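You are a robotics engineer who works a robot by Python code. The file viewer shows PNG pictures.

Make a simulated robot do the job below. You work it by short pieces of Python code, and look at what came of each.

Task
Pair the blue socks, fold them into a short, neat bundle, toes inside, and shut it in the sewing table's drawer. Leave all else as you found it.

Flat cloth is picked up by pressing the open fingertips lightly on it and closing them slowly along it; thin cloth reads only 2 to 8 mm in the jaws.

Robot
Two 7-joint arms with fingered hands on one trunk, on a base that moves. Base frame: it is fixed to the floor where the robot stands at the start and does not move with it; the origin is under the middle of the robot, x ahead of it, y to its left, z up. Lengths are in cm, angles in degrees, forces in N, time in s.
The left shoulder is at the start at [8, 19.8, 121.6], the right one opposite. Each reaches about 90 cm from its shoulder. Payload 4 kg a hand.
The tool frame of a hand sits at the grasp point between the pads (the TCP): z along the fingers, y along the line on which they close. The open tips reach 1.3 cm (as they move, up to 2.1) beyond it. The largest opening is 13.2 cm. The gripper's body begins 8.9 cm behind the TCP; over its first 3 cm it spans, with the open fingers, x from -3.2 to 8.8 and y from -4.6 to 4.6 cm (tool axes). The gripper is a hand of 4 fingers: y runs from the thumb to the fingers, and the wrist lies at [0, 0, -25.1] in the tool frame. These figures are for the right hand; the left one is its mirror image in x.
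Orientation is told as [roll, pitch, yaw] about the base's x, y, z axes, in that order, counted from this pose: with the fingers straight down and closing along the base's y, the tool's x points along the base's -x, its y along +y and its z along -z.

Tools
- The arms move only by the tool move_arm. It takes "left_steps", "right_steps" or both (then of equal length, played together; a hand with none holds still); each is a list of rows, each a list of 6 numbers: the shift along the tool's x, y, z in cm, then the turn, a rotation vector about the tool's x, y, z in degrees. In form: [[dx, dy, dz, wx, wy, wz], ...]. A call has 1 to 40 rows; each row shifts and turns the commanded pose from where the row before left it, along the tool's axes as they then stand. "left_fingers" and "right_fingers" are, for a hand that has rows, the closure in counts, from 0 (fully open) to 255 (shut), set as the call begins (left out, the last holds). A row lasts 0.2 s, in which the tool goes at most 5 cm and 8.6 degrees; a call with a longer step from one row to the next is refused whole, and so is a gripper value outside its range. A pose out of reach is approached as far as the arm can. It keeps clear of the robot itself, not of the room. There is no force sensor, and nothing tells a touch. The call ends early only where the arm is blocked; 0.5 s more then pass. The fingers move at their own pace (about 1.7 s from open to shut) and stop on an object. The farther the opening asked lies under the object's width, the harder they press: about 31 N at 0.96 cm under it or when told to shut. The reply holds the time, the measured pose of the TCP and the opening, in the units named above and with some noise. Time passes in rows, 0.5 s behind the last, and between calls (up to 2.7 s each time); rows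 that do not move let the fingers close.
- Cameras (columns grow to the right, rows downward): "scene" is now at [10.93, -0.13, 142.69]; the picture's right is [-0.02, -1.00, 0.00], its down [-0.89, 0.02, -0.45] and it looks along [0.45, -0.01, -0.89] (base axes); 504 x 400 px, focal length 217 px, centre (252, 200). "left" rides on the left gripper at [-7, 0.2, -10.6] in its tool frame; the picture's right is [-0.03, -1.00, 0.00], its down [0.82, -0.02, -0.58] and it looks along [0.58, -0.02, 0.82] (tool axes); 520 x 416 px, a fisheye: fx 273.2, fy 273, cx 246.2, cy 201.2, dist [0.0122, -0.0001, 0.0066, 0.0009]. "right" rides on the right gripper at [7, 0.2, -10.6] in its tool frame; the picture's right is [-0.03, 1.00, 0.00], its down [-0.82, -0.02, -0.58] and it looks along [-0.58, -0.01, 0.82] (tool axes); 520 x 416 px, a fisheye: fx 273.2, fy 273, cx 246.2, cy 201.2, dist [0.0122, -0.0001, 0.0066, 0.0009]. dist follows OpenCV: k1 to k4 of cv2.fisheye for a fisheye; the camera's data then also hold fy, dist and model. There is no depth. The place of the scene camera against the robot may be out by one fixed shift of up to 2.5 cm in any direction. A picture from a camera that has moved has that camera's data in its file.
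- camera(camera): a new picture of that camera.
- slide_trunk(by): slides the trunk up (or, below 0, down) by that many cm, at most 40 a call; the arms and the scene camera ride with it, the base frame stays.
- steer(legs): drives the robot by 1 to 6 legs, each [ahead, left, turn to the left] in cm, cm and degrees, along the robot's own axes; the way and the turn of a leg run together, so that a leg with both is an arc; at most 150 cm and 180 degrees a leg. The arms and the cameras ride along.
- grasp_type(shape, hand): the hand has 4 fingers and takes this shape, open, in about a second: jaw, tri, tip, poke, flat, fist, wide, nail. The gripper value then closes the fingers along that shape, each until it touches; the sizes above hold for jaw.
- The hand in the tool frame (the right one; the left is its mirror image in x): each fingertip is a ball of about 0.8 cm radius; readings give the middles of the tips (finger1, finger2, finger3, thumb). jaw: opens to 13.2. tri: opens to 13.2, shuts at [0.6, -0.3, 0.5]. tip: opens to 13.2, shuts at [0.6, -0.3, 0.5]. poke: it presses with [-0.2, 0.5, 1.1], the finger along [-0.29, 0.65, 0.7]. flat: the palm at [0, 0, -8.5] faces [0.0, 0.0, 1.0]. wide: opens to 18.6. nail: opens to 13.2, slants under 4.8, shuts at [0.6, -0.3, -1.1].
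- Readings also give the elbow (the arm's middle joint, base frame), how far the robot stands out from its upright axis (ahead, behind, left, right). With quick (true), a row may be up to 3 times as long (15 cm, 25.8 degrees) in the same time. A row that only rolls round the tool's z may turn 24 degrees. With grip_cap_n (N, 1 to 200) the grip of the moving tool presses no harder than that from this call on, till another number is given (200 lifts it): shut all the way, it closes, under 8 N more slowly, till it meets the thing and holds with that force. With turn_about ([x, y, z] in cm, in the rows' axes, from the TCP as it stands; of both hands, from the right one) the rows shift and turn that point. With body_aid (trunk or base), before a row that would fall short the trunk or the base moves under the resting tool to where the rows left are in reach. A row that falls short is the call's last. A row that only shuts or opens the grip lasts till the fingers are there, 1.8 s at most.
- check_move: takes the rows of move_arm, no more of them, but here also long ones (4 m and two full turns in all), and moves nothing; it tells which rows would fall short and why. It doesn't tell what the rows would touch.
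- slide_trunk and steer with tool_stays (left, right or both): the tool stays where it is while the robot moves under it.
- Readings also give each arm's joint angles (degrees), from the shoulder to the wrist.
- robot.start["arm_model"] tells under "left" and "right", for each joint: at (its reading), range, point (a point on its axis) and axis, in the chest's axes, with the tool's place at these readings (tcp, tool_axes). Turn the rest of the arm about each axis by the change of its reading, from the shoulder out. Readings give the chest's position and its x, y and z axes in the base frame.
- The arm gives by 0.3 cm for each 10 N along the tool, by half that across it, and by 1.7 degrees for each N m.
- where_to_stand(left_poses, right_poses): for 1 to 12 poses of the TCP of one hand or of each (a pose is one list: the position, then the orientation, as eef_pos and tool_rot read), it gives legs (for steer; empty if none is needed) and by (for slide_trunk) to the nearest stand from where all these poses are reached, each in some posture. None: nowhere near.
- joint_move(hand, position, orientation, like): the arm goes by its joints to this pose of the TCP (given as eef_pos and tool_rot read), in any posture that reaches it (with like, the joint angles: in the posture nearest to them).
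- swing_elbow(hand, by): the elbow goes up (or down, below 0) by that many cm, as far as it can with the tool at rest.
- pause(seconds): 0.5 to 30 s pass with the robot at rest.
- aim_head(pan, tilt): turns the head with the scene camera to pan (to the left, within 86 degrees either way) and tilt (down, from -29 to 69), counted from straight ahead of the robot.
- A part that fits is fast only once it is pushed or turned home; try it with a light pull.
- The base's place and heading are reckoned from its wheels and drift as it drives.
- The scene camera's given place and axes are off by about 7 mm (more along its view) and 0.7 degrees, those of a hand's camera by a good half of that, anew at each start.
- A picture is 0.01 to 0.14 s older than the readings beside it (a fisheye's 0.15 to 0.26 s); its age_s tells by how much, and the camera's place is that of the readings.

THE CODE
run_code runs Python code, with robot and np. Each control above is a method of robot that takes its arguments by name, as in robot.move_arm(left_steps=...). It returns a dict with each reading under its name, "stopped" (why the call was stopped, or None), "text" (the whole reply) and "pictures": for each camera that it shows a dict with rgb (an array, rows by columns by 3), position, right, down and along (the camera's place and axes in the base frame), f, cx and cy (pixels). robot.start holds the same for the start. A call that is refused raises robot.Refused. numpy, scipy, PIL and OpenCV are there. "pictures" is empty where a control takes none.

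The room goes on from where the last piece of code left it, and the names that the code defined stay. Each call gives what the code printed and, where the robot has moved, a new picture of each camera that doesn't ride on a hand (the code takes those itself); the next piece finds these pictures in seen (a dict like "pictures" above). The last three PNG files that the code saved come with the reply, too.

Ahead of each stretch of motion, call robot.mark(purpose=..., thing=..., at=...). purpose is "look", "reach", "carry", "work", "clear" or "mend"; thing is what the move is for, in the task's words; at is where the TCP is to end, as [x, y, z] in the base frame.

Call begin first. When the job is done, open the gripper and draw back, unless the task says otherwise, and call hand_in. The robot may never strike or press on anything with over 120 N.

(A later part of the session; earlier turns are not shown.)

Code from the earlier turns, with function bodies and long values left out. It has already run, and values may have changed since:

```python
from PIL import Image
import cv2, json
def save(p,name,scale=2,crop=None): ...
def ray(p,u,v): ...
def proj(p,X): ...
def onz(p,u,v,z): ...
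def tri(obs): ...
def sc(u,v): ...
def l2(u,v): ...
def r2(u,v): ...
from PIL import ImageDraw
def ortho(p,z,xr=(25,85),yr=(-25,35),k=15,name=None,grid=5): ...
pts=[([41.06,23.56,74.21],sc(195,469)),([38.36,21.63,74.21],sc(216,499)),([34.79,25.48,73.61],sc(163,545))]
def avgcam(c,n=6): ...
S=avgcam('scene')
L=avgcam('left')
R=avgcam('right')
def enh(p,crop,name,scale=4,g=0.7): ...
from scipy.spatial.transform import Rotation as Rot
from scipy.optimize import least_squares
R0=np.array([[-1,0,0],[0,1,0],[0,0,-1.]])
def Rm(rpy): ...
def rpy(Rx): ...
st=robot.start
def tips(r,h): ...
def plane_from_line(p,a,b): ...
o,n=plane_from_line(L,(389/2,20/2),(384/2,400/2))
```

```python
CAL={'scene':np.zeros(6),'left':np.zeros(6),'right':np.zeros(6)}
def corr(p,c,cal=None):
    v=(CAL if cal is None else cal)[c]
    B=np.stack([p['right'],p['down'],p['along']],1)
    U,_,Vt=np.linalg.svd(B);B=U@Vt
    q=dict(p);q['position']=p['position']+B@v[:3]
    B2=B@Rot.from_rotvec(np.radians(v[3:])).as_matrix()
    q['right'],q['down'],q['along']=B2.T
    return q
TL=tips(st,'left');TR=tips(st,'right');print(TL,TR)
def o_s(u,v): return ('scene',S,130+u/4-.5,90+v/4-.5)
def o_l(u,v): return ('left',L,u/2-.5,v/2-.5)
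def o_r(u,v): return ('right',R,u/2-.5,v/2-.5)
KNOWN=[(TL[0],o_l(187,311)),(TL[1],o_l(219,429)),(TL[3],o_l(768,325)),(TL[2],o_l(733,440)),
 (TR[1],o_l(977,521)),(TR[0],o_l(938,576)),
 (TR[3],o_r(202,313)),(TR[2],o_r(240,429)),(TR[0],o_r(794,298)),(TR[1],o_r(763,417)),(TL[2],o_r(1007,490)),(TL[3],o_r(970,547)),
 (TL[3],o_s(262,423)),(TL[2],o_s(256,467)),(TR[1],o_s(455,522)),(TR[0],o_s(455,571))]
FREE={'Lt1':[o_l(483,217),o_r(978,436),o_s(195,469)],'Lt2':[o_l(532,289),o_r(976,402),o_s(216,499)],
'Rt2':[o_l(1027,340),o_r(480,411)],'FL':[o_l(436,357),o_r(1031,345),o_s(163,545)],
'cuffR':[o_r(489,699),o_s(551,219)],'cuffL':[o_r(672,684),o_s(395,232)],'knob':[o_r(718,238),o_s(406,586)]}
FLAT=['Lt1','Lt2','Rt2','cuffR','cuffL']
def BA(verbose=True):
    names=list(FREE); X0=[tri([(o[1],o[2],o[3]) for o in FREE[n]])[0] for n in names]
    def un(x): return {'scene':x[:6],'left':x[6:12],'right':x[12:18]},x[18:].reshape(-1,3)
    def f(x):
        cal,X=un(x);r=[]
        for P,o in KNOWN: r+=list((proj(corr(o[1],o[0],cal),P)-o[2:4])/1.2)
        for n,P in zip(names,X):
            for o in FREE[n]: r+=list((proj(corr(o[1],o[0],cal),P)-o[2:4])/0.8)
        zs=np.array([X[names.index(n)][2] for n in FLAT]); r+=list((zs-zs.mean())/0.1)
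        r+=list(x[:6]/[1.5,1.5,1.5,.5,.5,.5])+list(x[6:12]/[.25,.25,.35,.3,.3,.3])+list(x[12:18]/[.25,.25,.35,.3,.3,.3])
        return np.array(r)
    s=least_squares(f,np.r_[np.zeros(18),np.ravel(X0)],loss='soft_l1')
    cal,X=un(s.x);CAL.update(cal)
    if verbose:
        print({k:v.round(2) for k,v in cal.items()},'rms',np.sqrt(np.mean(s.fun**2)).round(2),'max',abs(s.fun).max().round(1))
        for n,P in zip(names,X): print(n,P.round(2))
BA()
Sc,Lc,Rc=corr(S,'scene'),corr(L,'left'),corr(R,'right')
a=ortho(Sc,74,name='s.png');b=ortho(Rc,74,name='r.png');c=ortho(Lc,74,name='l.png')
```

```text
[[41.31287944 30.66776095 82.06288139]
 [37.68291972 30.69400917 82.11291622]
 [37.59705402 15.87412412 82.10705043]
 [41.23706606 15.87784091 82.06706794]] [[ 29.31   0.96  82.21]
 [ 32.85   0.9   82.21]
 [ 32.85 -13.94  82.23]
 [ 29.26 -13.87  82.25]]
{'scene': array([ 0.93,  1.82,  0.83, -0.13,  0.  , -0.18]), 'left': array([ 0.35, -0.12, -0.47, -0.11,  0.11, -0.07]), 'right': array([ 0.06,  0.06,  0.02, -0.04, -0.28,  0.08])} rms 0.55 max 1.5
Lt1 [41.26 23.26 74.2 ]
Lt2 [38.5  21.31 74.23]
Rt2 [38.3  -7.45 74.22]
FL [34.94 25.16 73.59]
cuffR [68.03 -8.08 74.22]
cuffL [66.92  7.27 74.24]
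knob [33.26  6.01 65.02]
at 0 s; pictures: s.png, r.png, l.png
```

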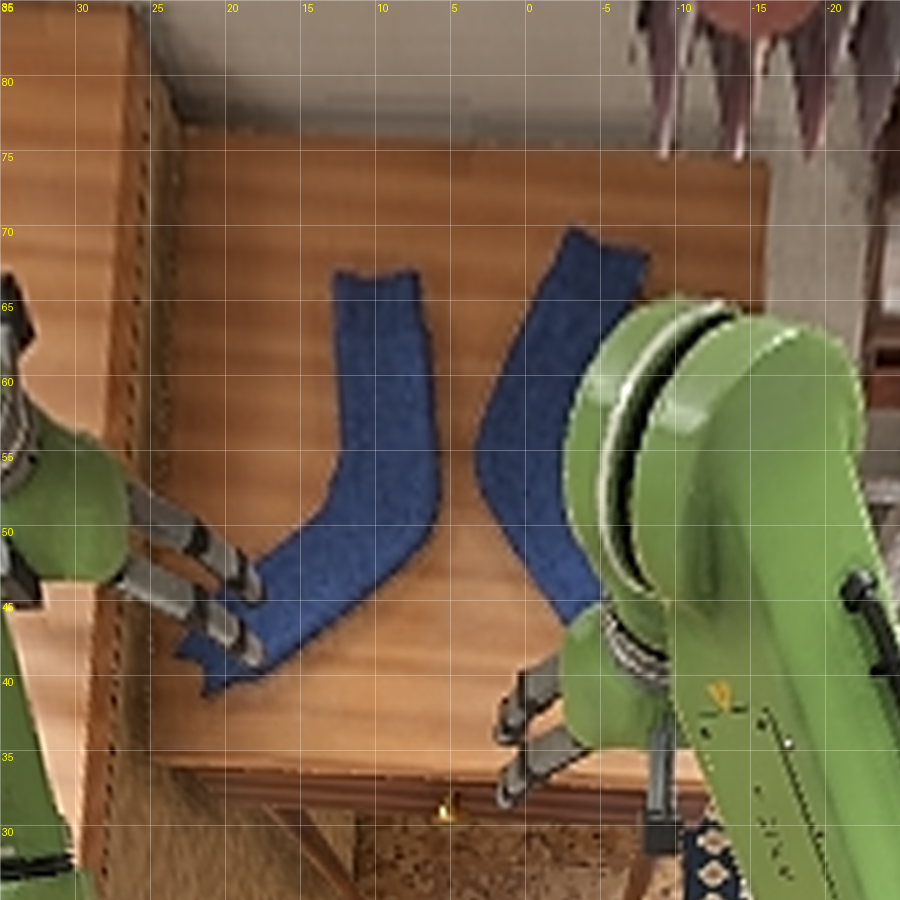

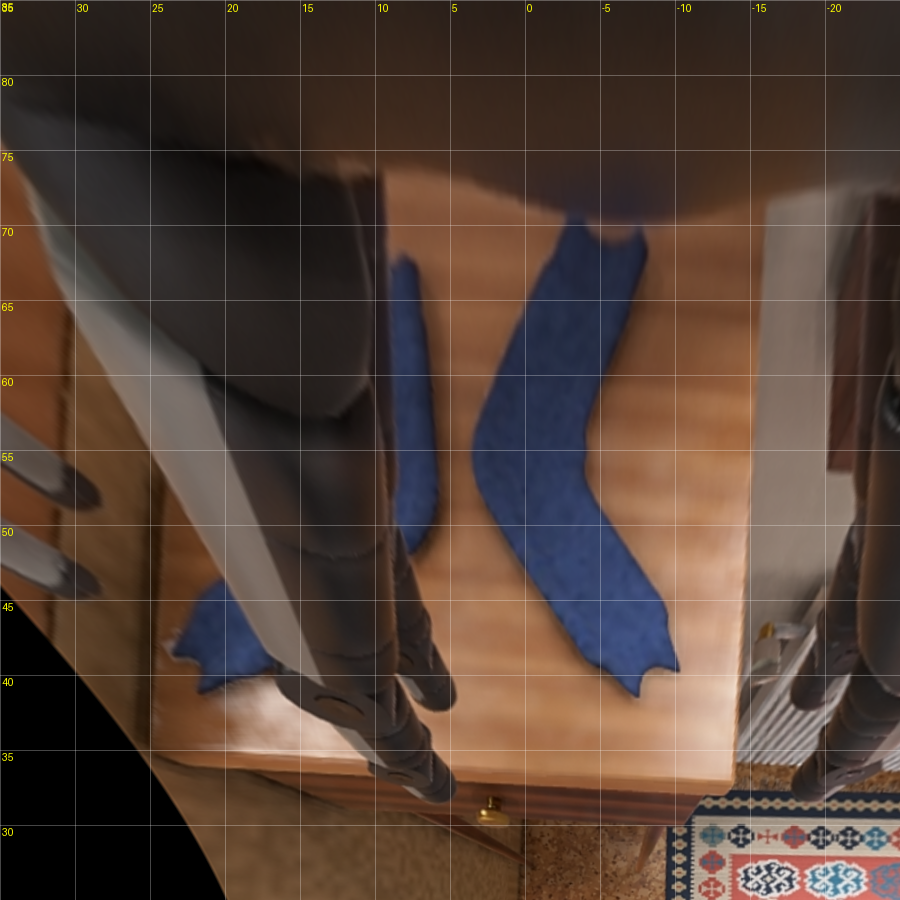

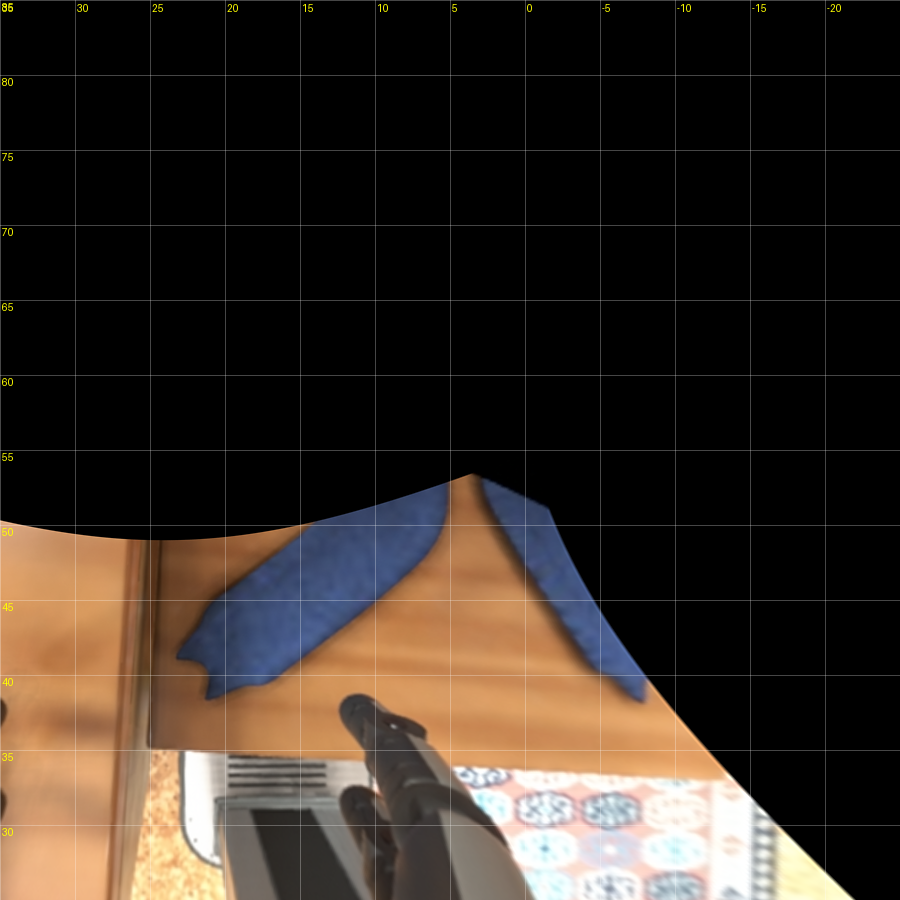

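```python
from scipy.interpolate import PchipInterpolator, CubicSpline
def Rq(q): return Rot.from_rotvec(np.radians([-q[5],q[4],0])).as_matrix()@Rot.from_euler('z',q[3],degrees=True).as_matrix()@R0
Q={'left':np.array([39.46,23.29,82.62,0,0,0.]),'right':np.array([31.04,-6.48,82.73,0,0,0.])}
def path(q0,wps,v=3.5,w=8.0,n=None,ease=2):
    W=np.array([q0]+[list(x) for x in wps],float)
    d=np.diff(W,axis=0); c=np.maximum(np.linalg.norm(d[:,:3],axis=1)/v,np.linalg.norm(d[:,3:],axis=1)/w)+1e-6
    t=np.r_[0,np.cumsum(c)]; f=PchipInterpolator(t,W)
    tt=np.linspace(0,t[-1],600); P=f(tt); Rs=Rot.from_matrix(np.array([Rq(q) for q in P]))
    ds=np.maximum(np.linalg.norm(np.diff(P[:,:3],axis=0),axis=1)/v,np.degrees((Rs[:-1].inv()*Rs[1:]).magnitude())/w)+1e-9
    s=np.r_[0,np.cumsum(ds)]
    def wts(n):
        i=np.arange(n); return np.minimum(1,np.minimum(i+1,n-i)/(ease+1))
    if n is None:
        n=1
        while wts(n).sum()<s[-1]: n+=1
    ww=wts(n); si=np.cumsum(ww)/ww.sum()*s[-1]
    return f(np.interp(si,s,tt))
def rows(q0,P):
    out=[];a=np.array(q0,float)
    for b in P:
        Ra,Rb=Rq(a),Rq(b)
        out.append([float(x) for x in np.r_[Ra.T@(b[:3]-a[:3]),np.degrees(Rot.from_matrix(Ra.T@Rb).as_rotvec())]]);a=b
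    return out
def plan(left=None,right=None,**k):
    Ps={h:path(Q[h],w_,**k) for h,w_ in (('left',left),('right',right)) if w_ is not None}
    n=max(len(p) for p in Ps.values()); k=dict(k);k['n']=n
    return {h:path(Q[h],w_,**k) for h,w_ in (('left',left),('right',right)) if w_ is not None}
def chk(left=None,right=None,**k):
    Ps=plan(left,right,**k)
    r=robot.check_move(**{h+'_steps':rows(Q[h],P) for h,P in Ps.items()}); print(len(list(Ps.values())[0]),r['text'])
    return r
LAST={}
def show(r,hs=('left','right')):
    for h in hs:
        p=np.array(r[h+'_eef_pos']); e=np.degrees(Rot.from_matrix(Rm(r[h+'_tool_rot'])@Rq(Q[h]).T).as_rotvec())
        print(h,p,'err',(p-Q[h][:3]).round(2),e.round(1),'open',r[h+'_opening'],'j',r[h+'_joint angles'])
    print('t',r['t'],'stopped',r['stopped'],'chest',r['chest position'])
def go(left=None,right=None,lf=None,rf=None,extra={},quiet=False,**k):
    Ps=plan(left,right,**k); n=len(list(Ps.values())[0])
    for i in range(0,n,40):
        a={h+'_steps':rows(Q[h],P[i:i+40]) for h,P in Ps.items()}
        if lf is not None: a['left_fingers']=int(lf)
        if rf is not None: a['right_fingers']=int(rf)
        r=robot.move_arm(**a,**extra)
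        for h,P in Ps.items(): Q[h]=P[i:i+40][-1].copy()
        LAST['r']=r
        if r['stopped']: print('STOPPED',r['text']); break
    if not quiet: show(r,list(Ps))
    return r
toeR=np.array([39.2,-8.8]); uR=np.array([np.cos(np.radians(34)),np.sin(np.radians(34))])
g=toeR+3.6*uR; print(g)
chk(left=[[40,20,90,-50,0,0],[42,4,90,-170,0,0],[g[0],g[1],82,-236,0,0]],right=[[29,-20,87,20,-12,-8],[33,-33,89,55,-26,-37]])
chk(left=[[40,20,90,-50,0,0],[42,4,90,-170,0,0],[g[0],g[1],76,-236,0,0],[50,0,104,-230,0,0],[64,12,104,-95,0,0],[55,10,88,-110,0,0],[44,16.6,77,-144,-18,24]],v=12,w=25)
```

```text
[42.18453526 -6.78690555]
32 left hand would fall short: row 5, 6, 7 (row 5: joint 3, 6 at its end (1 is at the shoulder); short by 0.8 cm and 4.0 degrees; no clear posture reaches the last pose from here; it does with the base -10.0 cm ahead and 0.0 to the left; it does with the tool turned by [-12.0, -8.0, 0.0] degrees about the base axes; with body_aid the robot looks for a place from which the rows are in reach)
right hand would fall short: row 13, 14, 15, 16, 17, 18, 19, 20, 21, 22, 23, 24, 25, 26, 27, 28, 29, 30, 31 (row 13: the arm would meet the robot's body; short by 1.2 cm and 3.0 degrees; the last pose is in reach with the trunk moved by 5.0 cm; with body_aid the robot looks for a place from which the rows are in reach)
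left fingertips at the last pose, as now bent (base frame): [[34.9, -9.4, 81.5], [37.0, -12.4, 81.5], [49.2, -4.1, 81.5], [47.2, -1.1, 81.5]]
right fingertips at the last pose, as now bent (base frame): [[26.4, -29.5, 87.5], [27.9, -27.4, 90.0], [40.0, -35.9, 90.1], [38.6, -38.0, 87.5]]
23 left hand would fall short: row 3, 4, 5, 6, 7, 8, 13, 14, 15 (row 3: joint 3, 6 at its end (1 is at the shoulder); short by 2.6 cm and 20.0 degrees; another posture of the arm reaches the last pose; with body_aid the robot looks for a place from which the rows are in reach)
left fingertips at the last pose, as now bent (base frame): [[46.4, 10.2, 80.3], [49.3, 12.3, 80.3], [41.8, 22.7, 72.9], [38.9, 20.6, 72.9]]
at 0 s; pictures: scene
```

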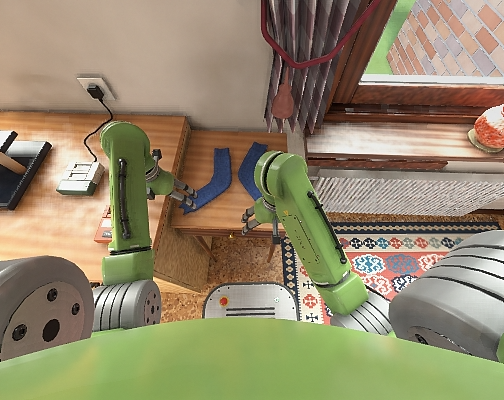

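```python
AM=robot.start['arm_model']
def FK(h,j):
    m=AM[h];T=np.eye(4);pts=[]
    for i in range(7):
        a=np.array(m['axis'][i]);a=a/np.linalg.norm(a);p=np.array(m['point'][i])
        pts.append(T[:3,:3]@p+T[:3,3])
        Rr=Rot.from_rotvec(a*np.radians(j[i]-m['at'][i])).as_matrix()
        M=np.eye(4);M[:3,:3]=Rr;M[:3,3]=p-Rr@p;T=T@M
    return T[:3,:3]@m['tcp']+T[:3,3],T[:3,:3]@np.array(m['tool_axes']).T,np.array(pts)
def IK(h,q,chest,j0,heading=0):
    rg=np.array(AM[h]['range']);Rb=Rot.from_euler('z',heading,degrees=True).as_matrix()
    Rt=Rb.T@Rq(q);pt=Rb.T@(np.array(q[:3])-chest)
    def f(j):
        p,Rr,_=FK(h,j);return np.r_[p-pt,np.degrees(Rot.from_matrix(Rr@Rt.T).as_rotvec())*.5,(j-j0)*.002]
    s=least_squares(f,np.clip(j0,rg[:,0]+2.1,rg[:,1]-2.1),bounds=(rg[:,0]+2,rg[:,1]-2))
    return s.x,np.linalg.norm(s.fun[:6])
def sim(h,wps,dz=0,q0=None,j0=None,base=(0,0,0),every=1):
    q0=Q[h].copy() if q0 is None else np.array(q0,float)
    j=np.array(AM[h]['at']) if j0 is None else np.array(j0,float)
    ch=np.array([base[0],base[1],121.5+dz])
    for wp in wps:
        worst=0
        for q in path(q0,[wp],v=8,w=25,ease=0):
            j,e=IK(h,q,ch,j,base[2]);worst=max(worst,e)
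        q0=np.array(wp,float)
        print('  ',np.round(wp,1),'err %.1f worst %.1f'%(e,worst),j.round(0))
WL=[[42,4,90,-170,0,0],[g[0],g[1],76,-236,0,0],[50,0,102,-230,0,0],[64,12,102,-95,0,0],[55,10,88,-110,0,0],[44,16.6,77,-144,-18,24],[42,19.5,76,-144,0,0],[64,10,76,-90,0,0]]
for dz in [8,14,20]:
    print(dz); sim('left',WL,dz,q0=Q['left']+[0,0,dz,0,0,0])
```

```text
8
   [  42    4   90 -170    0    0] err 0.0 worst 0.0 [ -25.  -19.   64.   73.   72. -162.   17.]
   [  42.2   -6.8   76.  -236.     0.     0. ] err 0.0 worst 0.0 [ -38.    6.   22.   72.   43. -124.  -65.]
   [  50    0  102 -230    0    0] err 0.0 worst 0.0 [ -25.    3.   86.   28.   72. -162.  -42.]
   [ 64  12 102 -95   0   0] err 0.0 worst 0.0 [  -8.   38.   63.    4.   48. -132.   51.]
   [  55   10   88 -110    0    0] err 0.0 worst 0.0 [ -12.    1.   75.   23.   42. -123.   34.]
   [  44.    16.6   77.  -144.   -18.    24. ] err 0.0 worst 0.0 [ 14. -41.  64.  66.  56. -93. -43.]
   [  42.    19.5   76.  -144.     0.     0. ] err 0.0 worst 0.0 [  -0.  -33.   69.   56.   36. -112.  -17.]
   [ 64  10  76 -90   0   0] err 0.0 worst 0.0 [-10.  46.  13.  16.  27. -90.  36.]
14
   [  42    4   90 -170    0    0] err 0.0 worst 0.0 [ -25.  -14.   46.   80.   59. -147.    4.]
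   [  42.2   -6.8   76.  -236.     0.     0. ] err 0.0 worst 0.0 [ -38.    9.   16.   65.   35. -108.  -74.]
   [  50    0  102 -230    0    0] err 0.0 worst 0.0 [ -25.    2.   68.   47.   71. -161.  -44.]
   [ 64  12 102 -95   0   0] err 0.0 worst 0.0 [  -8.   33.   53.   18.   47. -130.   50.]
   [  55   10   88 -110    0    0] err 0.0 worst 0.0 [ -12.    4.   56.   37.   40. -119.   32.]
   [  44.    16.6   77.  -144.   -18.    24. ] err 0.0 worst 0.0 [ 14. -29.  43.  71.  54. -88. -48.]
   [  42.    19.5   76.  -144.     0.     0. ] err 0.0 worst 0.0 [  -0.  -23.   47.   63.   33. -106.  -20.]
   [ 64  10  76 -90   0   0] err 1.5 worst 1.5 [-10.  58. -12.  19.  21. -75.  31.]
20
   [  42    4   90 -170    0    0] err 0.0 worst 0.0 [ -25.  -14.   41.   75.   46. -129.   -9.]
   [  42.2   -6.8   76.  -236.     0.     0. ] err 0.0 worst 0.0 [-38.  13.  12.  51.  27. -92. -81.]
   [  50    0  102 -230    0    0] err 0.0 worst 0.0 [ -25.    3.   55.   55.   60. -147.  -55.]
   [ 64  12 102 -95   0   0] err 0.0 worst 0.0 [  -8.   31.   44.   23.   42. -121.   45.]
   [  55   10   88 -110    0    0] err 0.0 worst 0.0 [ -12.    8.   43.   38.   35. -109.   27.]
   [  44.    16.6   77.  -144.   -18.    24. ] err 0.0 worst 0.0 [ 14. -20.  31.  65.  52. -78. -56.]
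   [  42.    19.5   76.  -144.     0.     0. ] err 0.0 worst 0.0 [ -0. -15.  34.  59.  28. -94. -25.]
   [ 64  10  76 -90   0   0] err 4.2 worst 4.2 [-10.  54. -12.  19.  18. -65.  28.]
at 0 s; pictures: none, as the robot has not moved
```

```python
robot.mark(purpose="reach",thing="right blue sock's toe",at=[42.2,-6.8,76.5])
r=robot.slide_trunk(by=9); LAST['r']=r
print(r['text'])
for h in Q: Q[h][:3]=r[h+'_eef_pos']
WR=[[33,-17,91,22,-8,-10],[41,-26,90,55,-20,-29]]
WLa=[[41,16,90,-70,0,0],[42.2,2,86,-170,0,0],[g[0],g[1],80,-236,0,0]]
chk(left=WLa,right=WR)
```

```text
t: 1.6
left_eef_pos: [39.55, 23.32, 91.57]
left_tool_rot: [0.0, 0.0, -0.1]
left_opening: 13.19
left_shape: jaw
left_fingertips: [[-1.84, 7.38, 0.57], [1.79, 7.4, 0.52], [1.85, -7.42, 0.5], [-1.79, -7.41, 0.54]]
left_joint angles: [6.4, -49.1, 93.9, 64.9, 55.1, -141.5, 138.6]
left_elbow: [9.59, 19.65, 109.82]
right_eef_pos: [31.2, -6.44, 91.75]
right_tool_rot: [0.0, 0.1, 0.0]
right_opening: 13.18
right_shape: jaw
right_fingertips: [[1.73, 7.44, 0.52], [-1.81, 7.38, 0.52], [-1.81, -7.46, 0.5], [1.78, -7.39, 0.48]]
right_joint angles: [-29.9, -49.5, 75.9, 91.4, 106.7, 163.0, 46.6]
right_elbow: [6.19, -20.73, 105.87]
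trunk travel left (down, up): [-71.5, 12.5]
robot x, y, heading: [0.05, 0.45, -0.1]
stands out: [49.0, 27.5, 31.7, 34.0]
chest position: [0.11, 0.07, 130.28]
chest axes: [[1.0, 0.0, -0.001], [0.0, 1.0, -0.0002], [0.001, 0.0002, 1.0]]
head pan, tilt: [-1.2, 63.0]
32 right hand would fall short: row 14 (row 14: the arm would meet the robot's body; short by 0.3 cm and 1.0 degrees; another posture of the arm reaches the last pose; with body_aid the robot looks for a place from which the rows are in reach)
left fingertips at the last pose, as now bent (base frame): [[34.9, -9.4, 79.5], [36.9, -12.4, 79.5], [49.2, -4.2, 79.5], [47.2, -1.2, 79.5]]
right fingertips at the last pose, as now bent (base frame): [[34.1, -22.8, 88.7], [35.8, -20.4, 90.8], [47.9, -28.8, 90.7], [46.2, -31.2, 88.6]]
at 2 s; pictures: scene
```

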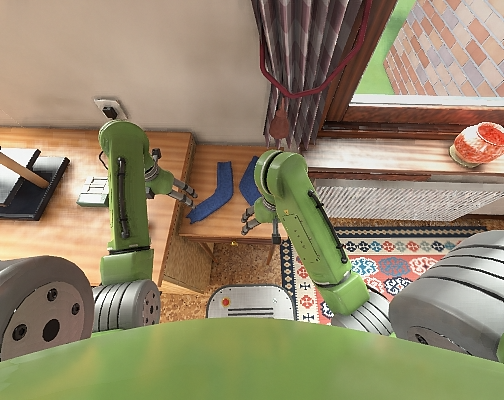

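```python
def cam(c,n=3): return corr(avgcam(c,n),c)
S1r,L1r,R1r=avgcam('scene'),avgcam('left'),avgcam('right')
S1,L1,R1=corr(S1r,'scene'),corr(L1r,'left'),corr(R1r,'right')
A=Image.new('RGB',(1400,1000))
A.paste(Image.fromarray(S['rgb']).crop((230,0,370,200)).resize((700,1000),Image.LANCZOS),(0,0))
A.paste(Image.fromarray(S1['rgb']).crop((230,0,370,200)).resize((700,1000),Image.LANCZOS),(700,0))
A.save('s.png');save(L1,'l.png');save(R1,'r.png')
WR=[[36,-17,89,22,-6,-8],[42,-26,89,55,-20,-29]]
chk(left=WLa,right=WR)
```

```text
32 right hand would fall short: row 16 (row 16: the arm would meet the robot's body; short by 0.8 cm and 2.0 degrees; another posture of the arm reaches the last pose; with body_aid the robot looks for a place from which the rows are in reach)
left fingertips at the last pose, as now bent (base frame): [[34.9, -9.4, 79.5], [36.9, -12.4, 79.5], [49.2, -4.2, 79.5], [47.2, -1.2, 79.5]]
right fingertips at the last pose, as now bent (base frame): [[35.1, -22.8, 87.7], [36.8, -20.4, 89.8], [48.9, -28.9, 89.7], [47.2, -31.3, 87.6]]
at 2 s; pictures: scene, s.png, l.png, r.png
```

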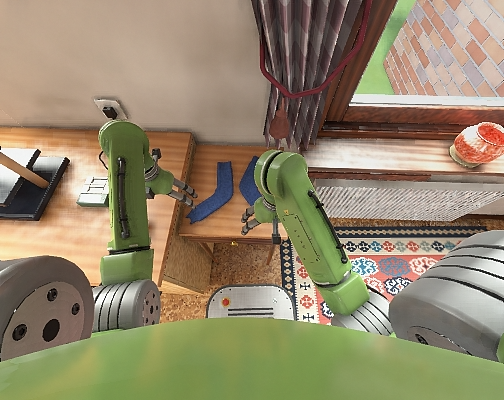

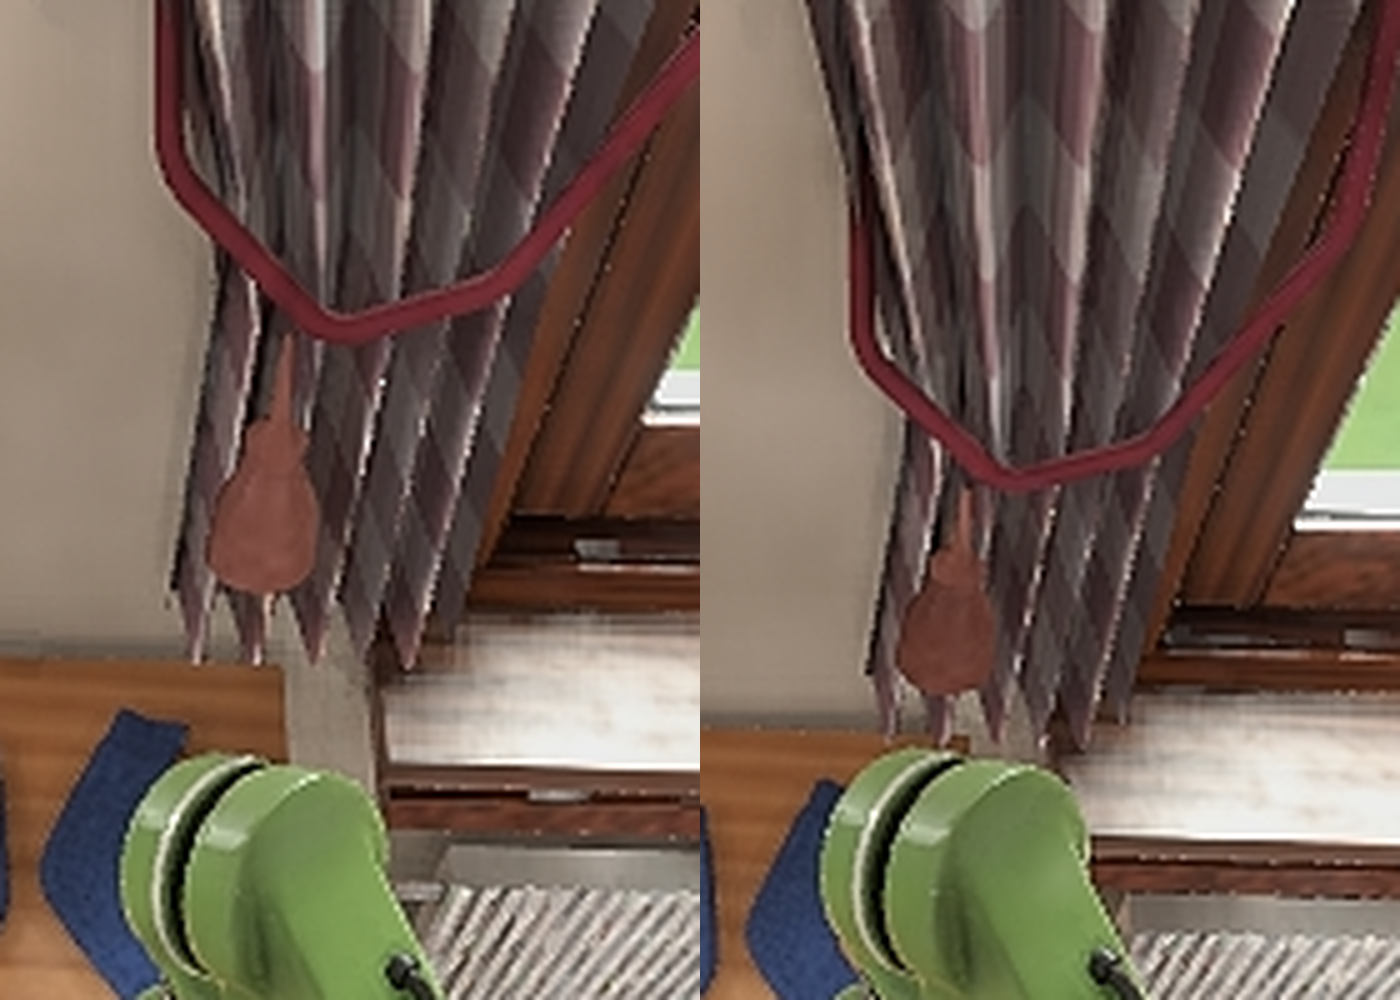

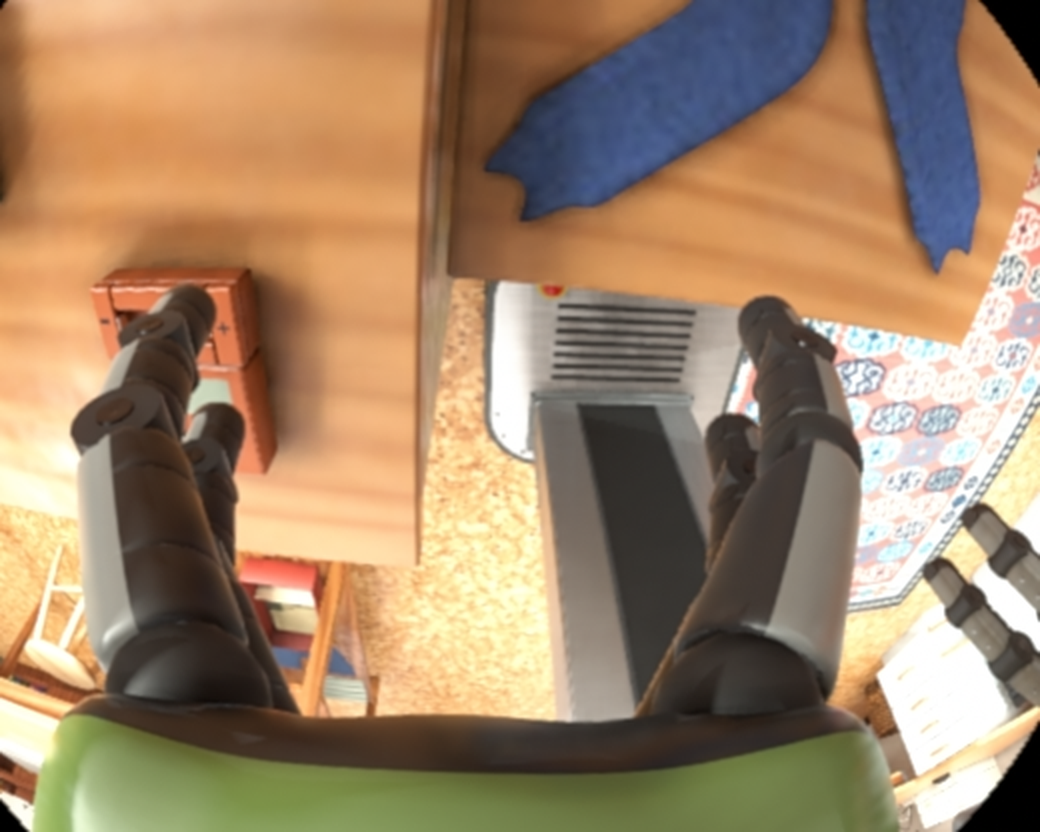

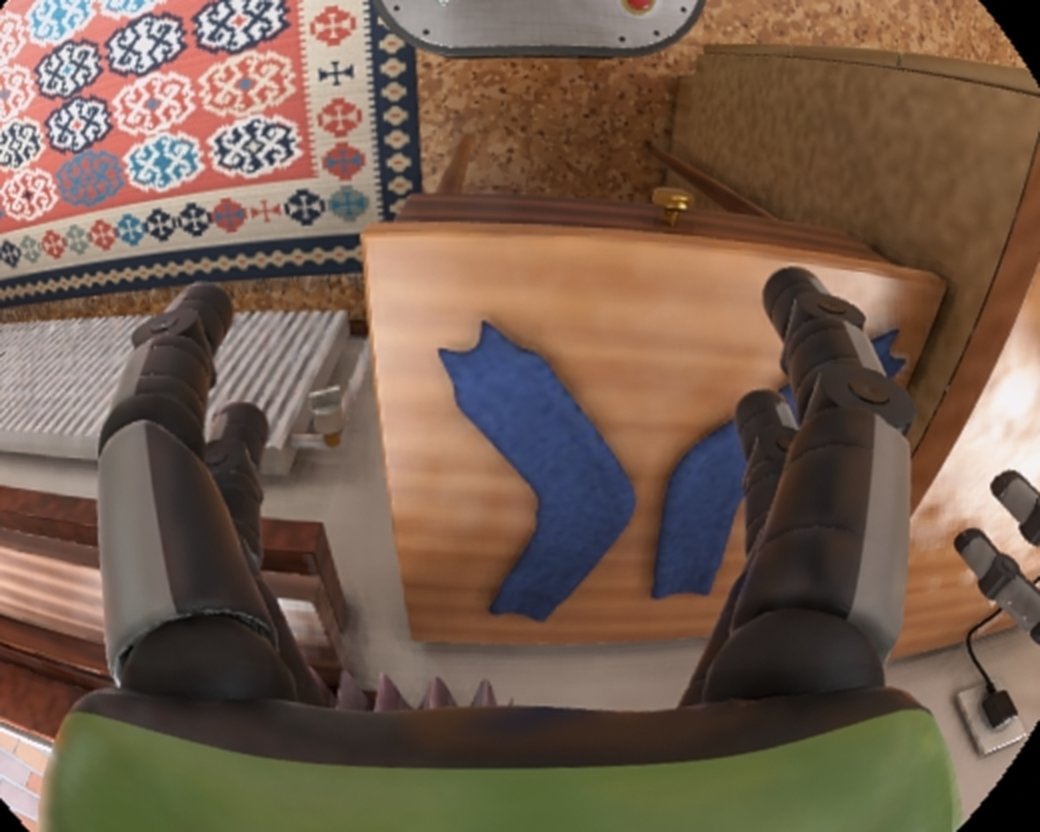

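```python
def ob(c,p,u,v,k=2): return (c,p,u/k-.5,v/k-.5)
FREE['Lt1']+=[ob('left',L1r,485,168),ob('right',R1r,908,359)]
FREE['Lt2']+=[ob('left',L1r,522,220),ob('right',R1r,897,329)]
FREE['Rt2']+=[ob('left',L1r,937,274),ob('right',R1r,483,320)]
FREE['Rt1']=[o_r(420,443),ob('left',L1r,970,255),ob('right',R1r,438,349)]
FREE['FL']+=[ob('left',L1r,448,276),ob('right',R1r,946,280)]
FREE['FR']=[o_r(320,306),ob('left',L1r,961,346),ob('right',R1r,364,241)]
FREE['cuffR']+=[ob('right',R1r,490,611)]
FREE['cuffL']+=[ob('right',R1r,652,598)]
FREE['knob']+=[ob('right',R1r,674,199)]
FLAT.append('Rt1')
BA()
Sc=corr(S,'scene');S1=corr(S1r,'scene');R1=corr(R1r,'right');L1=corr(L1r,'left')
f5=lambda u,v:(Sc,230+u/5-.5,v/5-.5); g5=lambda u,v:(S1,230+(u-700)/5-.5,v/5-.5)
print('pleat',tri([f5(196,665),g5(890,742),(R1,486/2,679/2)]))
print('tassel',tri([f5(262,550),g5(945,655)]),'cord',tri([f5(337,328),g5(1015,477)]),tri([f5(170,165),g5(862,340)]))
print('desk corner',tri([(corr(L,'left'),405/2,683/2),(L1,416/2,564/2)]))
print('column',tri([(corr(L,'left'),540/2,436/2),(L1,536/2,402/2)]))
ortho(R1,74.2,name='r.png')
for WR in ([[37,-12,88,15,-2,-3],[42,-20,88,35,-8,-14],[44,-27,89,60,-16,-29]],[[39,-16,87,20,-2,-5],[44,-27,87,60,-16,-29]]):
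    chk(left=WLa,right=WR)
```

```text
{'scene': array([ 0.94,  1.74,  0.9 , -0.24, -0.02, -0.05]), 'left': array([ 0.3 , -0.07, -0.46,  0.09,  0.26, -0.08]), 'right': array([ 0.04,  0.08,  0.01,  0.04, -0.26,  0.13])} rms 0.64 max 2.5
Lt1 [41.26 23.31 74.18]
Lt2 [38.53 21.31 74.23]
Rt2 [38.28 -7.48 74.24]
FL [34.92 25.23 73.56]
cuffR [67.77 -8.08 74.22]
cuffL [66.76  7.13 74.25]
knob [33.3   6.1  64.85]
Rt1 [ 40.07 -10.29  74.22]
FR [ 32.95 -13.72  74.12]
pleat (array([66.96, -8.3 , 81.75]), [0.1, 0.12, 0.05])
tassel (array([ 63.81, -11.19,  94.45]), [0.04, 0.04]) cord (array([ 65.8 , -13.93, 106.63]), [0.16, 0.16]) (array([ 70.74,  -5.09, 111.74]), [0.02, 0.02])
desk corner (array([16.04, 27.45, 79.11]), [0.11, 0.11])
column (array([-7.3 , 13.87, 25.89]), [0.04, 0.04])
32 every row is in reach
left fingertips at the last pose, as now bent (base frame): [[34.9, -9.4, 79.5], [36.9, -12.4, 79.5], [49.2, -4.2, 79.5], [47.2, -1.2, 79.5]]
right fingertips at the last pose, as now bent (base frame): [[36.8, -24.4, 87.8], [38.3, -21.8, 89.8], [51.2, -29.2, 89.6], [49.6, -31.8, 87.6]]
32 every row is in reach
left fingertips at the last pose, as now bent (base frame): [[34.9, -9.4, 79.5], [36.9, -12.4, 79.5], [49.2, -4.2, 79.5], [47.2, -1.2, 79.5]]
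right fingertips at the last pose, as now bent (base frame): [[36.8, -24.4, 85.8], [38.3, -21.8, 87.8], [51.2, -29.2, 87.6], [49.6, -31.8, 85.6]]
at 2 s; pictures: scene, r.png
```

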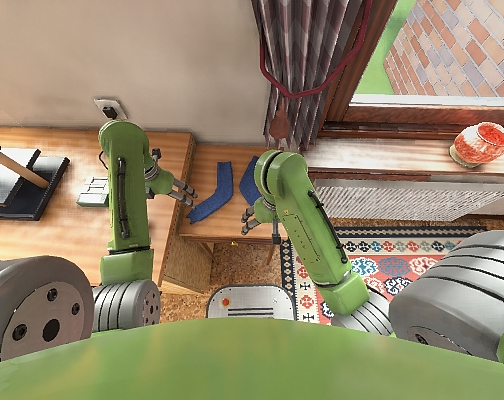

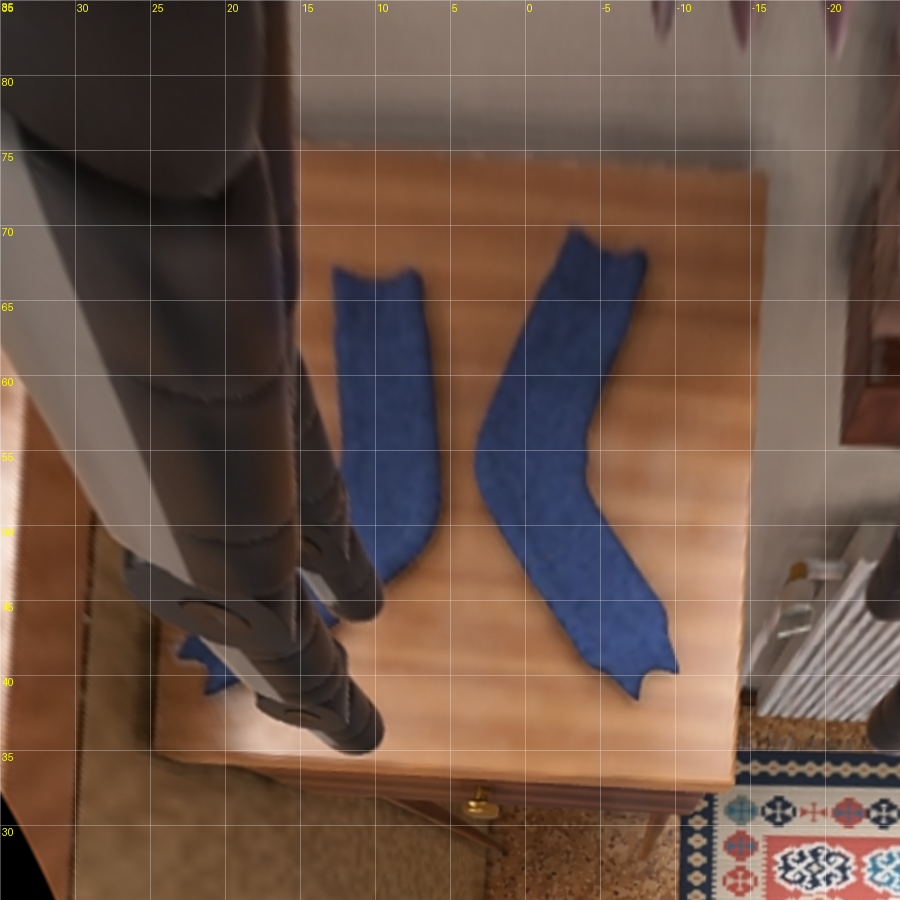

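```python
robot.mark(purpose="reach",thing="right blue sock's toe",at=[42.2,-6.8,76.3])
r=go(left=[[41,16,90,-70,0,0],[42.2,2,85,-170,0,0],[g[0],g[1],79,-236,0,0]],right=[[39,-16,87,20,-2,-5],[44,-27,87,60,-16,-29]],lf=165)
print(r['left_fingertips'])
def look(cs=('left','right'),k=2):
    o={}
    for c in cs:
        o[c]=cam(c); save(o[c],c[0]+'.png',k)
    return o
P=look()
```

```text
left [42.13 -6.68 79.02] err [-0.05  0.11  0.02] [ 0.   0.1 -0.1] open 4.65 j [-37.9, 1.2, 31.7, 69.5, 45.9, -128.3, -62.2]
right [ 43.85 -27.17  87.06] err [-0.15 -0.17  0.06] [-0.2 -0.   0.1] open 13.18 j [33.5, -28.1, 62.2, 71.7, 164.8, 133.8, -43.7]
t 9.0 stopped None chest [0.13, -0.04, 130.17]
[[-1.86, 3.02, 0.54], [1.82, 3.07, 0.45], [1.82, -3.09, 0.53], [-1.77, -3.09, 0.43]]
at 9 s; pictures: scene, l.png, r.png
```

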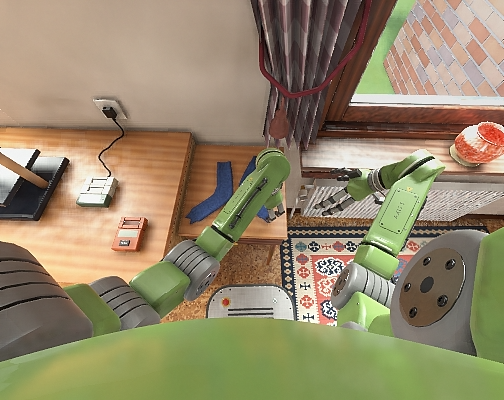

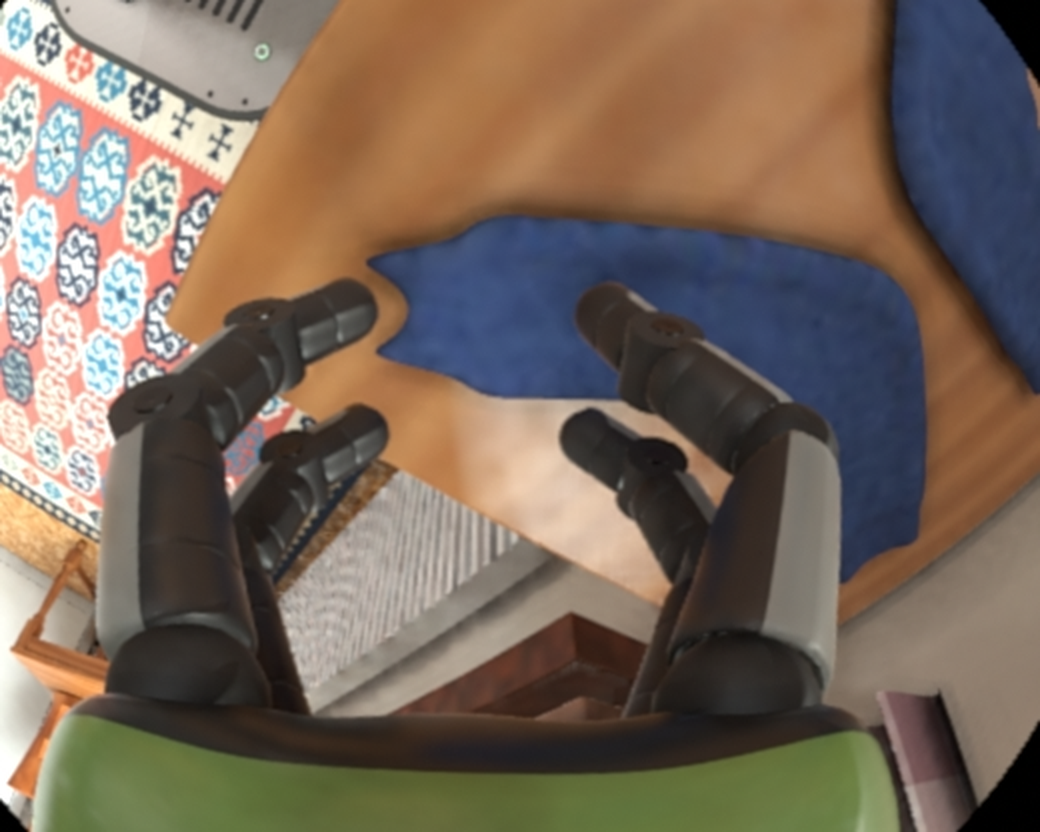

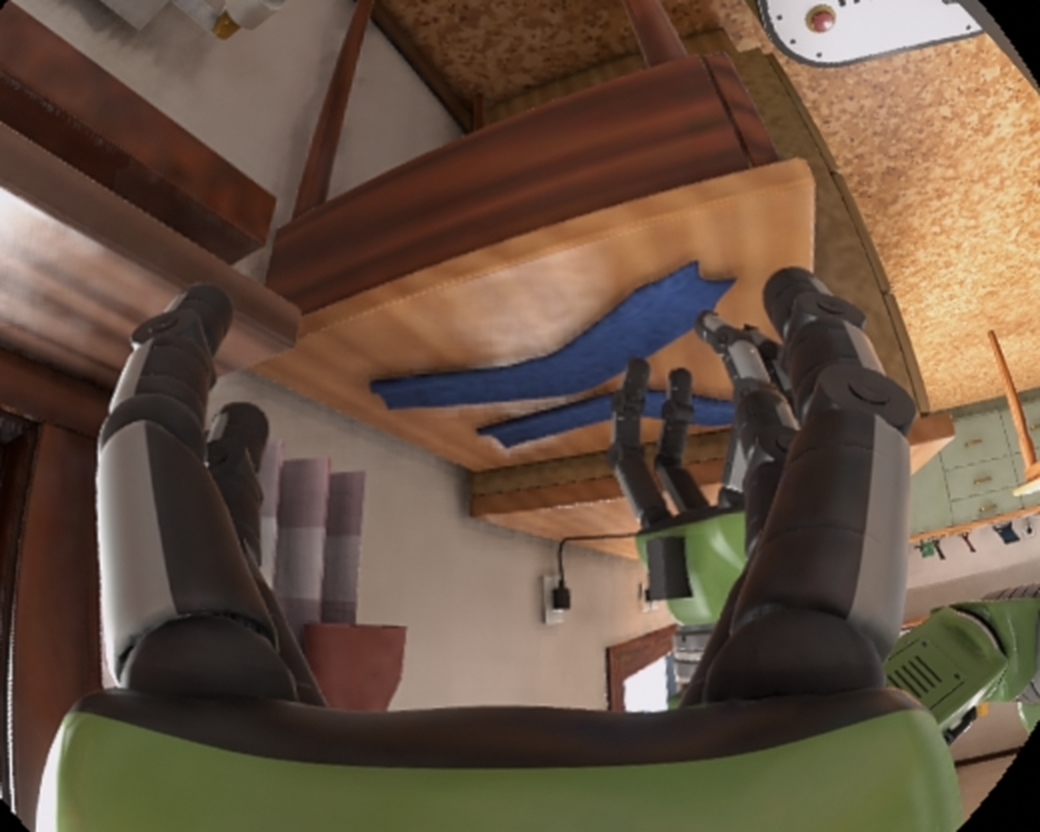

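```python
p=P['left'];Rt=Rq(Q['left']);pc=np.array(r['left_eef_pos'])
def tool_on_x(u,v,x):
    o,d=ray(p,u/2-.5,v/2-.5);o=Rt.T@(o-pc);d=Rt.T@d;return (o+d*(x-o[0])/d[0]).round(2)
for n,uv,x in [('dip',(262,312),-2.6),('pip',(152,402),-2.8),('pip outer',(108,415),-2.3),('prox outer',(98,600),-2.3),('dip outer',(226,320),-2.2),('tip',(345,308),-1.8),('tipR',(607,315),-1.8),('pipR outer',(838,440),-2.3)]: print(n,tool_on_x(*uv,x))
Rr=P['right']
print(tri([(p,367/2-.5,262/2-.5),(Rr,737/2-.5,280/2-.5)]),tri([(p,376/2-.5,352/2-.5),(Rr,697/2-.5,260/2-.5)]))
print('FR',tri([(p,167/2-.5,320/2-.5),(Rr,812/2-.5,180/2-.5),(R1,364/2-.5,241/2-.5)]))
ortho(p,74.2,xr=(32,58),yr=(-16,10),k=35,name='l.png',grid=2)
I=Image.open('l.png');d=ImageDraw.Draw(I)
for X in tips(r,'left'):
    u,v=(10-X[1])*35,(58-X[0])*35;d.ellipse([u-28,v-28,u+28,v+28],outline='red')
I.save('l.png')
```

```text
dip [-2.6   4.82 -1.08]
pip [-2.8   5.43 -4.69]
pip outer [-2.3   6.79 -4.43]
prox outer [-2.3   4.69 -8.1 ]
dip outer [-2.2   5.99 -0.61]
tip [-1.8   3.5   0.77]
tipR [-1.8  -2.78  0.67]
pipR outer [-2.3  -5.95 -4.68]
(array([38.15, -7.45, 74.52]), [0.01, 0.01]) (array([ 40.02, -10.24,  74.19]), [0.05, 0.05])
FR (array([ 32.85, -13.84,  73.91]), [0.22, 0.22, 0.37])
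at 9 s; pictures: l.png
```

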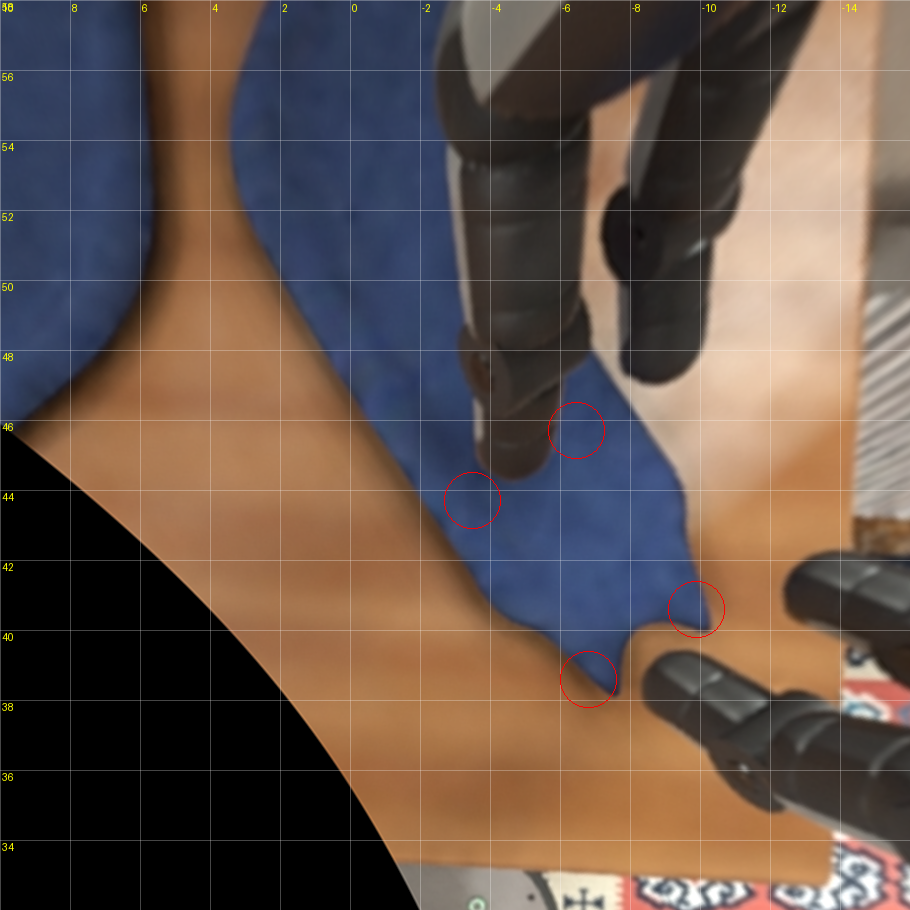

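```python
r=go(left=[[42.35,-6.85,75.3,-236,0,0]],v=1.5)
print(r['left_fingertips'])
P=look()
```

```text
left [42.21 -6.93 75.48] err [-0.14 -0.08  0.18] [ 0.   0.  -0.1] open 4.62 j [-37.9, 2.5, 28.9, 65.5, 40.5, -119.4, -67.6]
t 10.4 stopped None chest [0.18, -0.12, 129.92]
[[-1.86, 3.02, 0.54], [1.82, 3.07, 0.45], [1.82, -3.09, 0.53], [-1.77, -3.09, 0.43]]
at 10 s; pictures: scene, l.png, r.png
```

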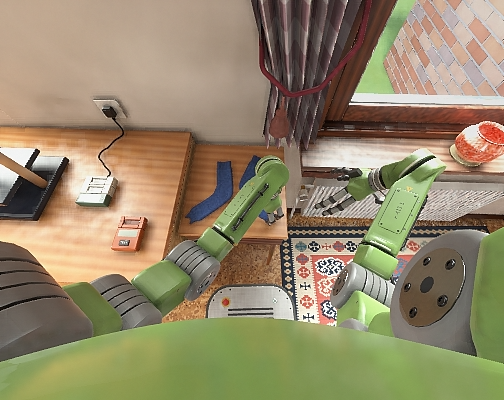

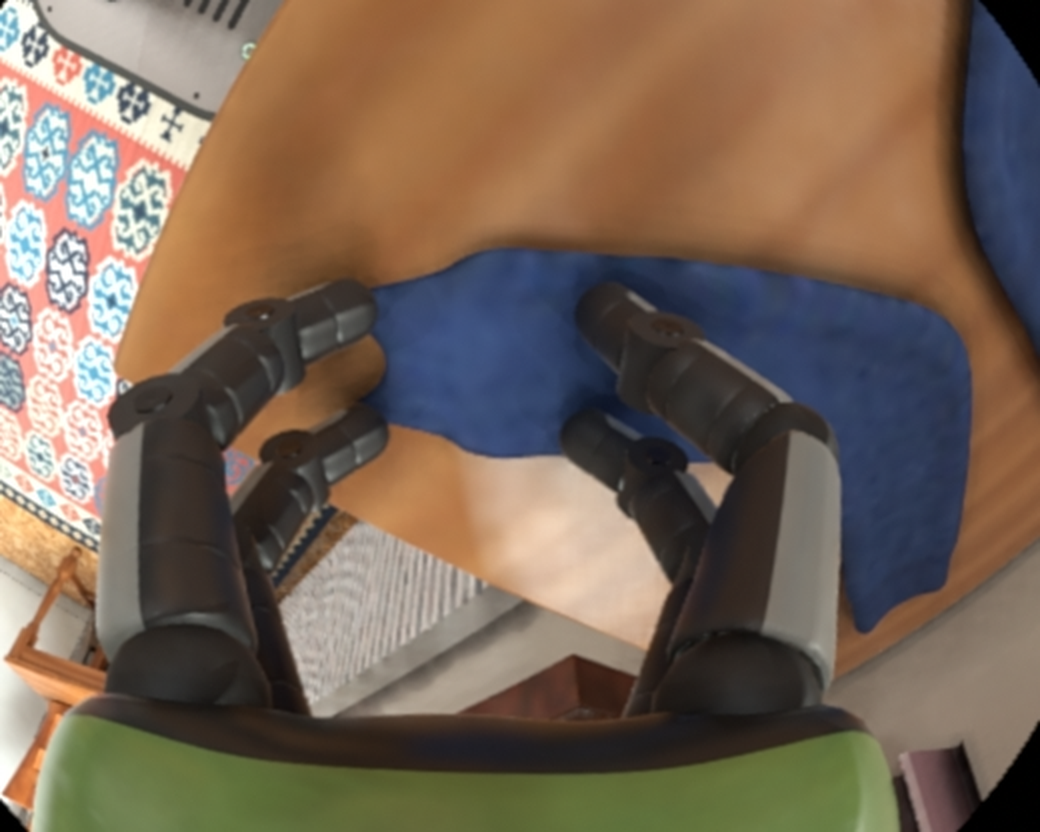

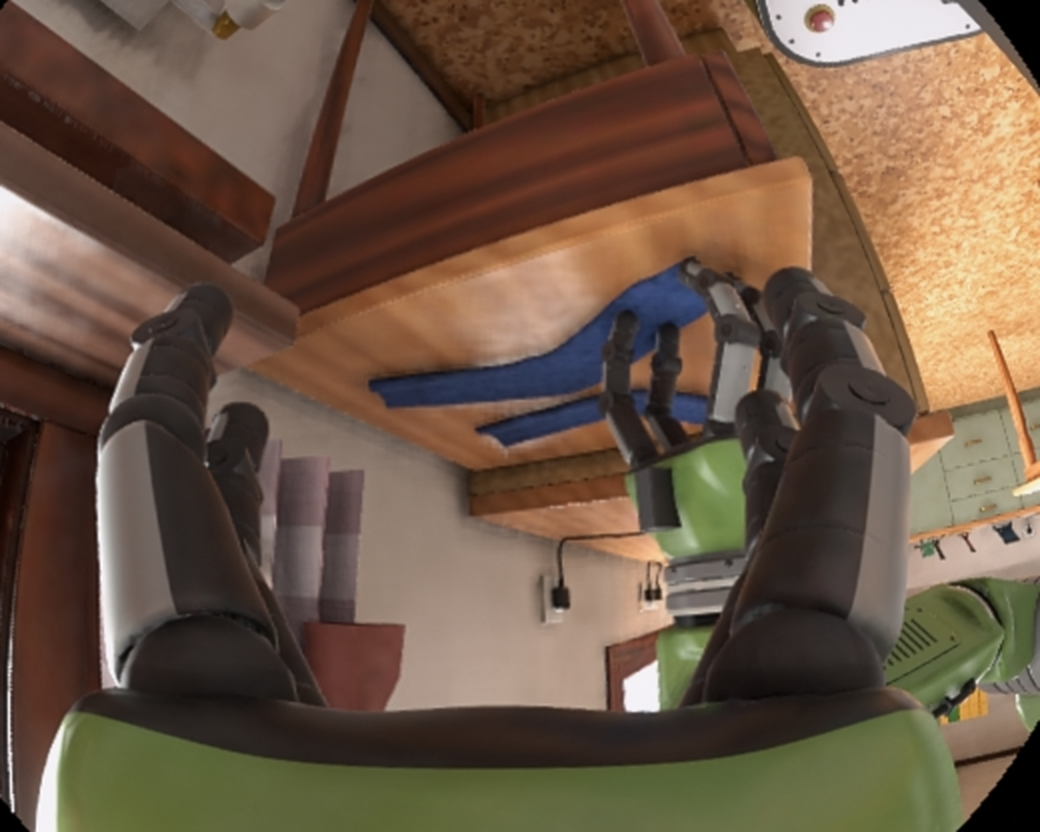

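```python
def hold(h,n=3,f=None,dz=0,**extra):
    q=Q[h].copy();Pp=[q+np.array([0,0,dz*(i+1)/n,0,0,0]) for i in range(n)]
    a={h+'_steps':rows(q,Pp)}
    if f is not None: a[h+'_fingers']=int(f)
    r=robot.move_arm(**a,**extra);Q[h]=Pp[-1];LAST['r']=r;show(r,[h]);print(r[h+'_fingertips']);return r
r=hold('left',3,f=212,dz=-0.12,grip_cap_n=7)
P=look()
```

```text
left [42.22 -6.85 75.26] err [-0.13  0.    0.08] [ 0.2  0.1 -0.1] open 1.96 j [-38.0, 2.5, 28.7, 65.4, 40.4, -119.2, -67.7]
t 11.5 stopped None chest [0.23, -0.12, 129.83]
[[-1.78, 0.93, 0.23], [1.74, 1.0, 0.21], [1.81, -1.0, 0.17], [-1.78, -1.24, 0.22]]
at 12 s; pictures: scene, l.png, r.png
```

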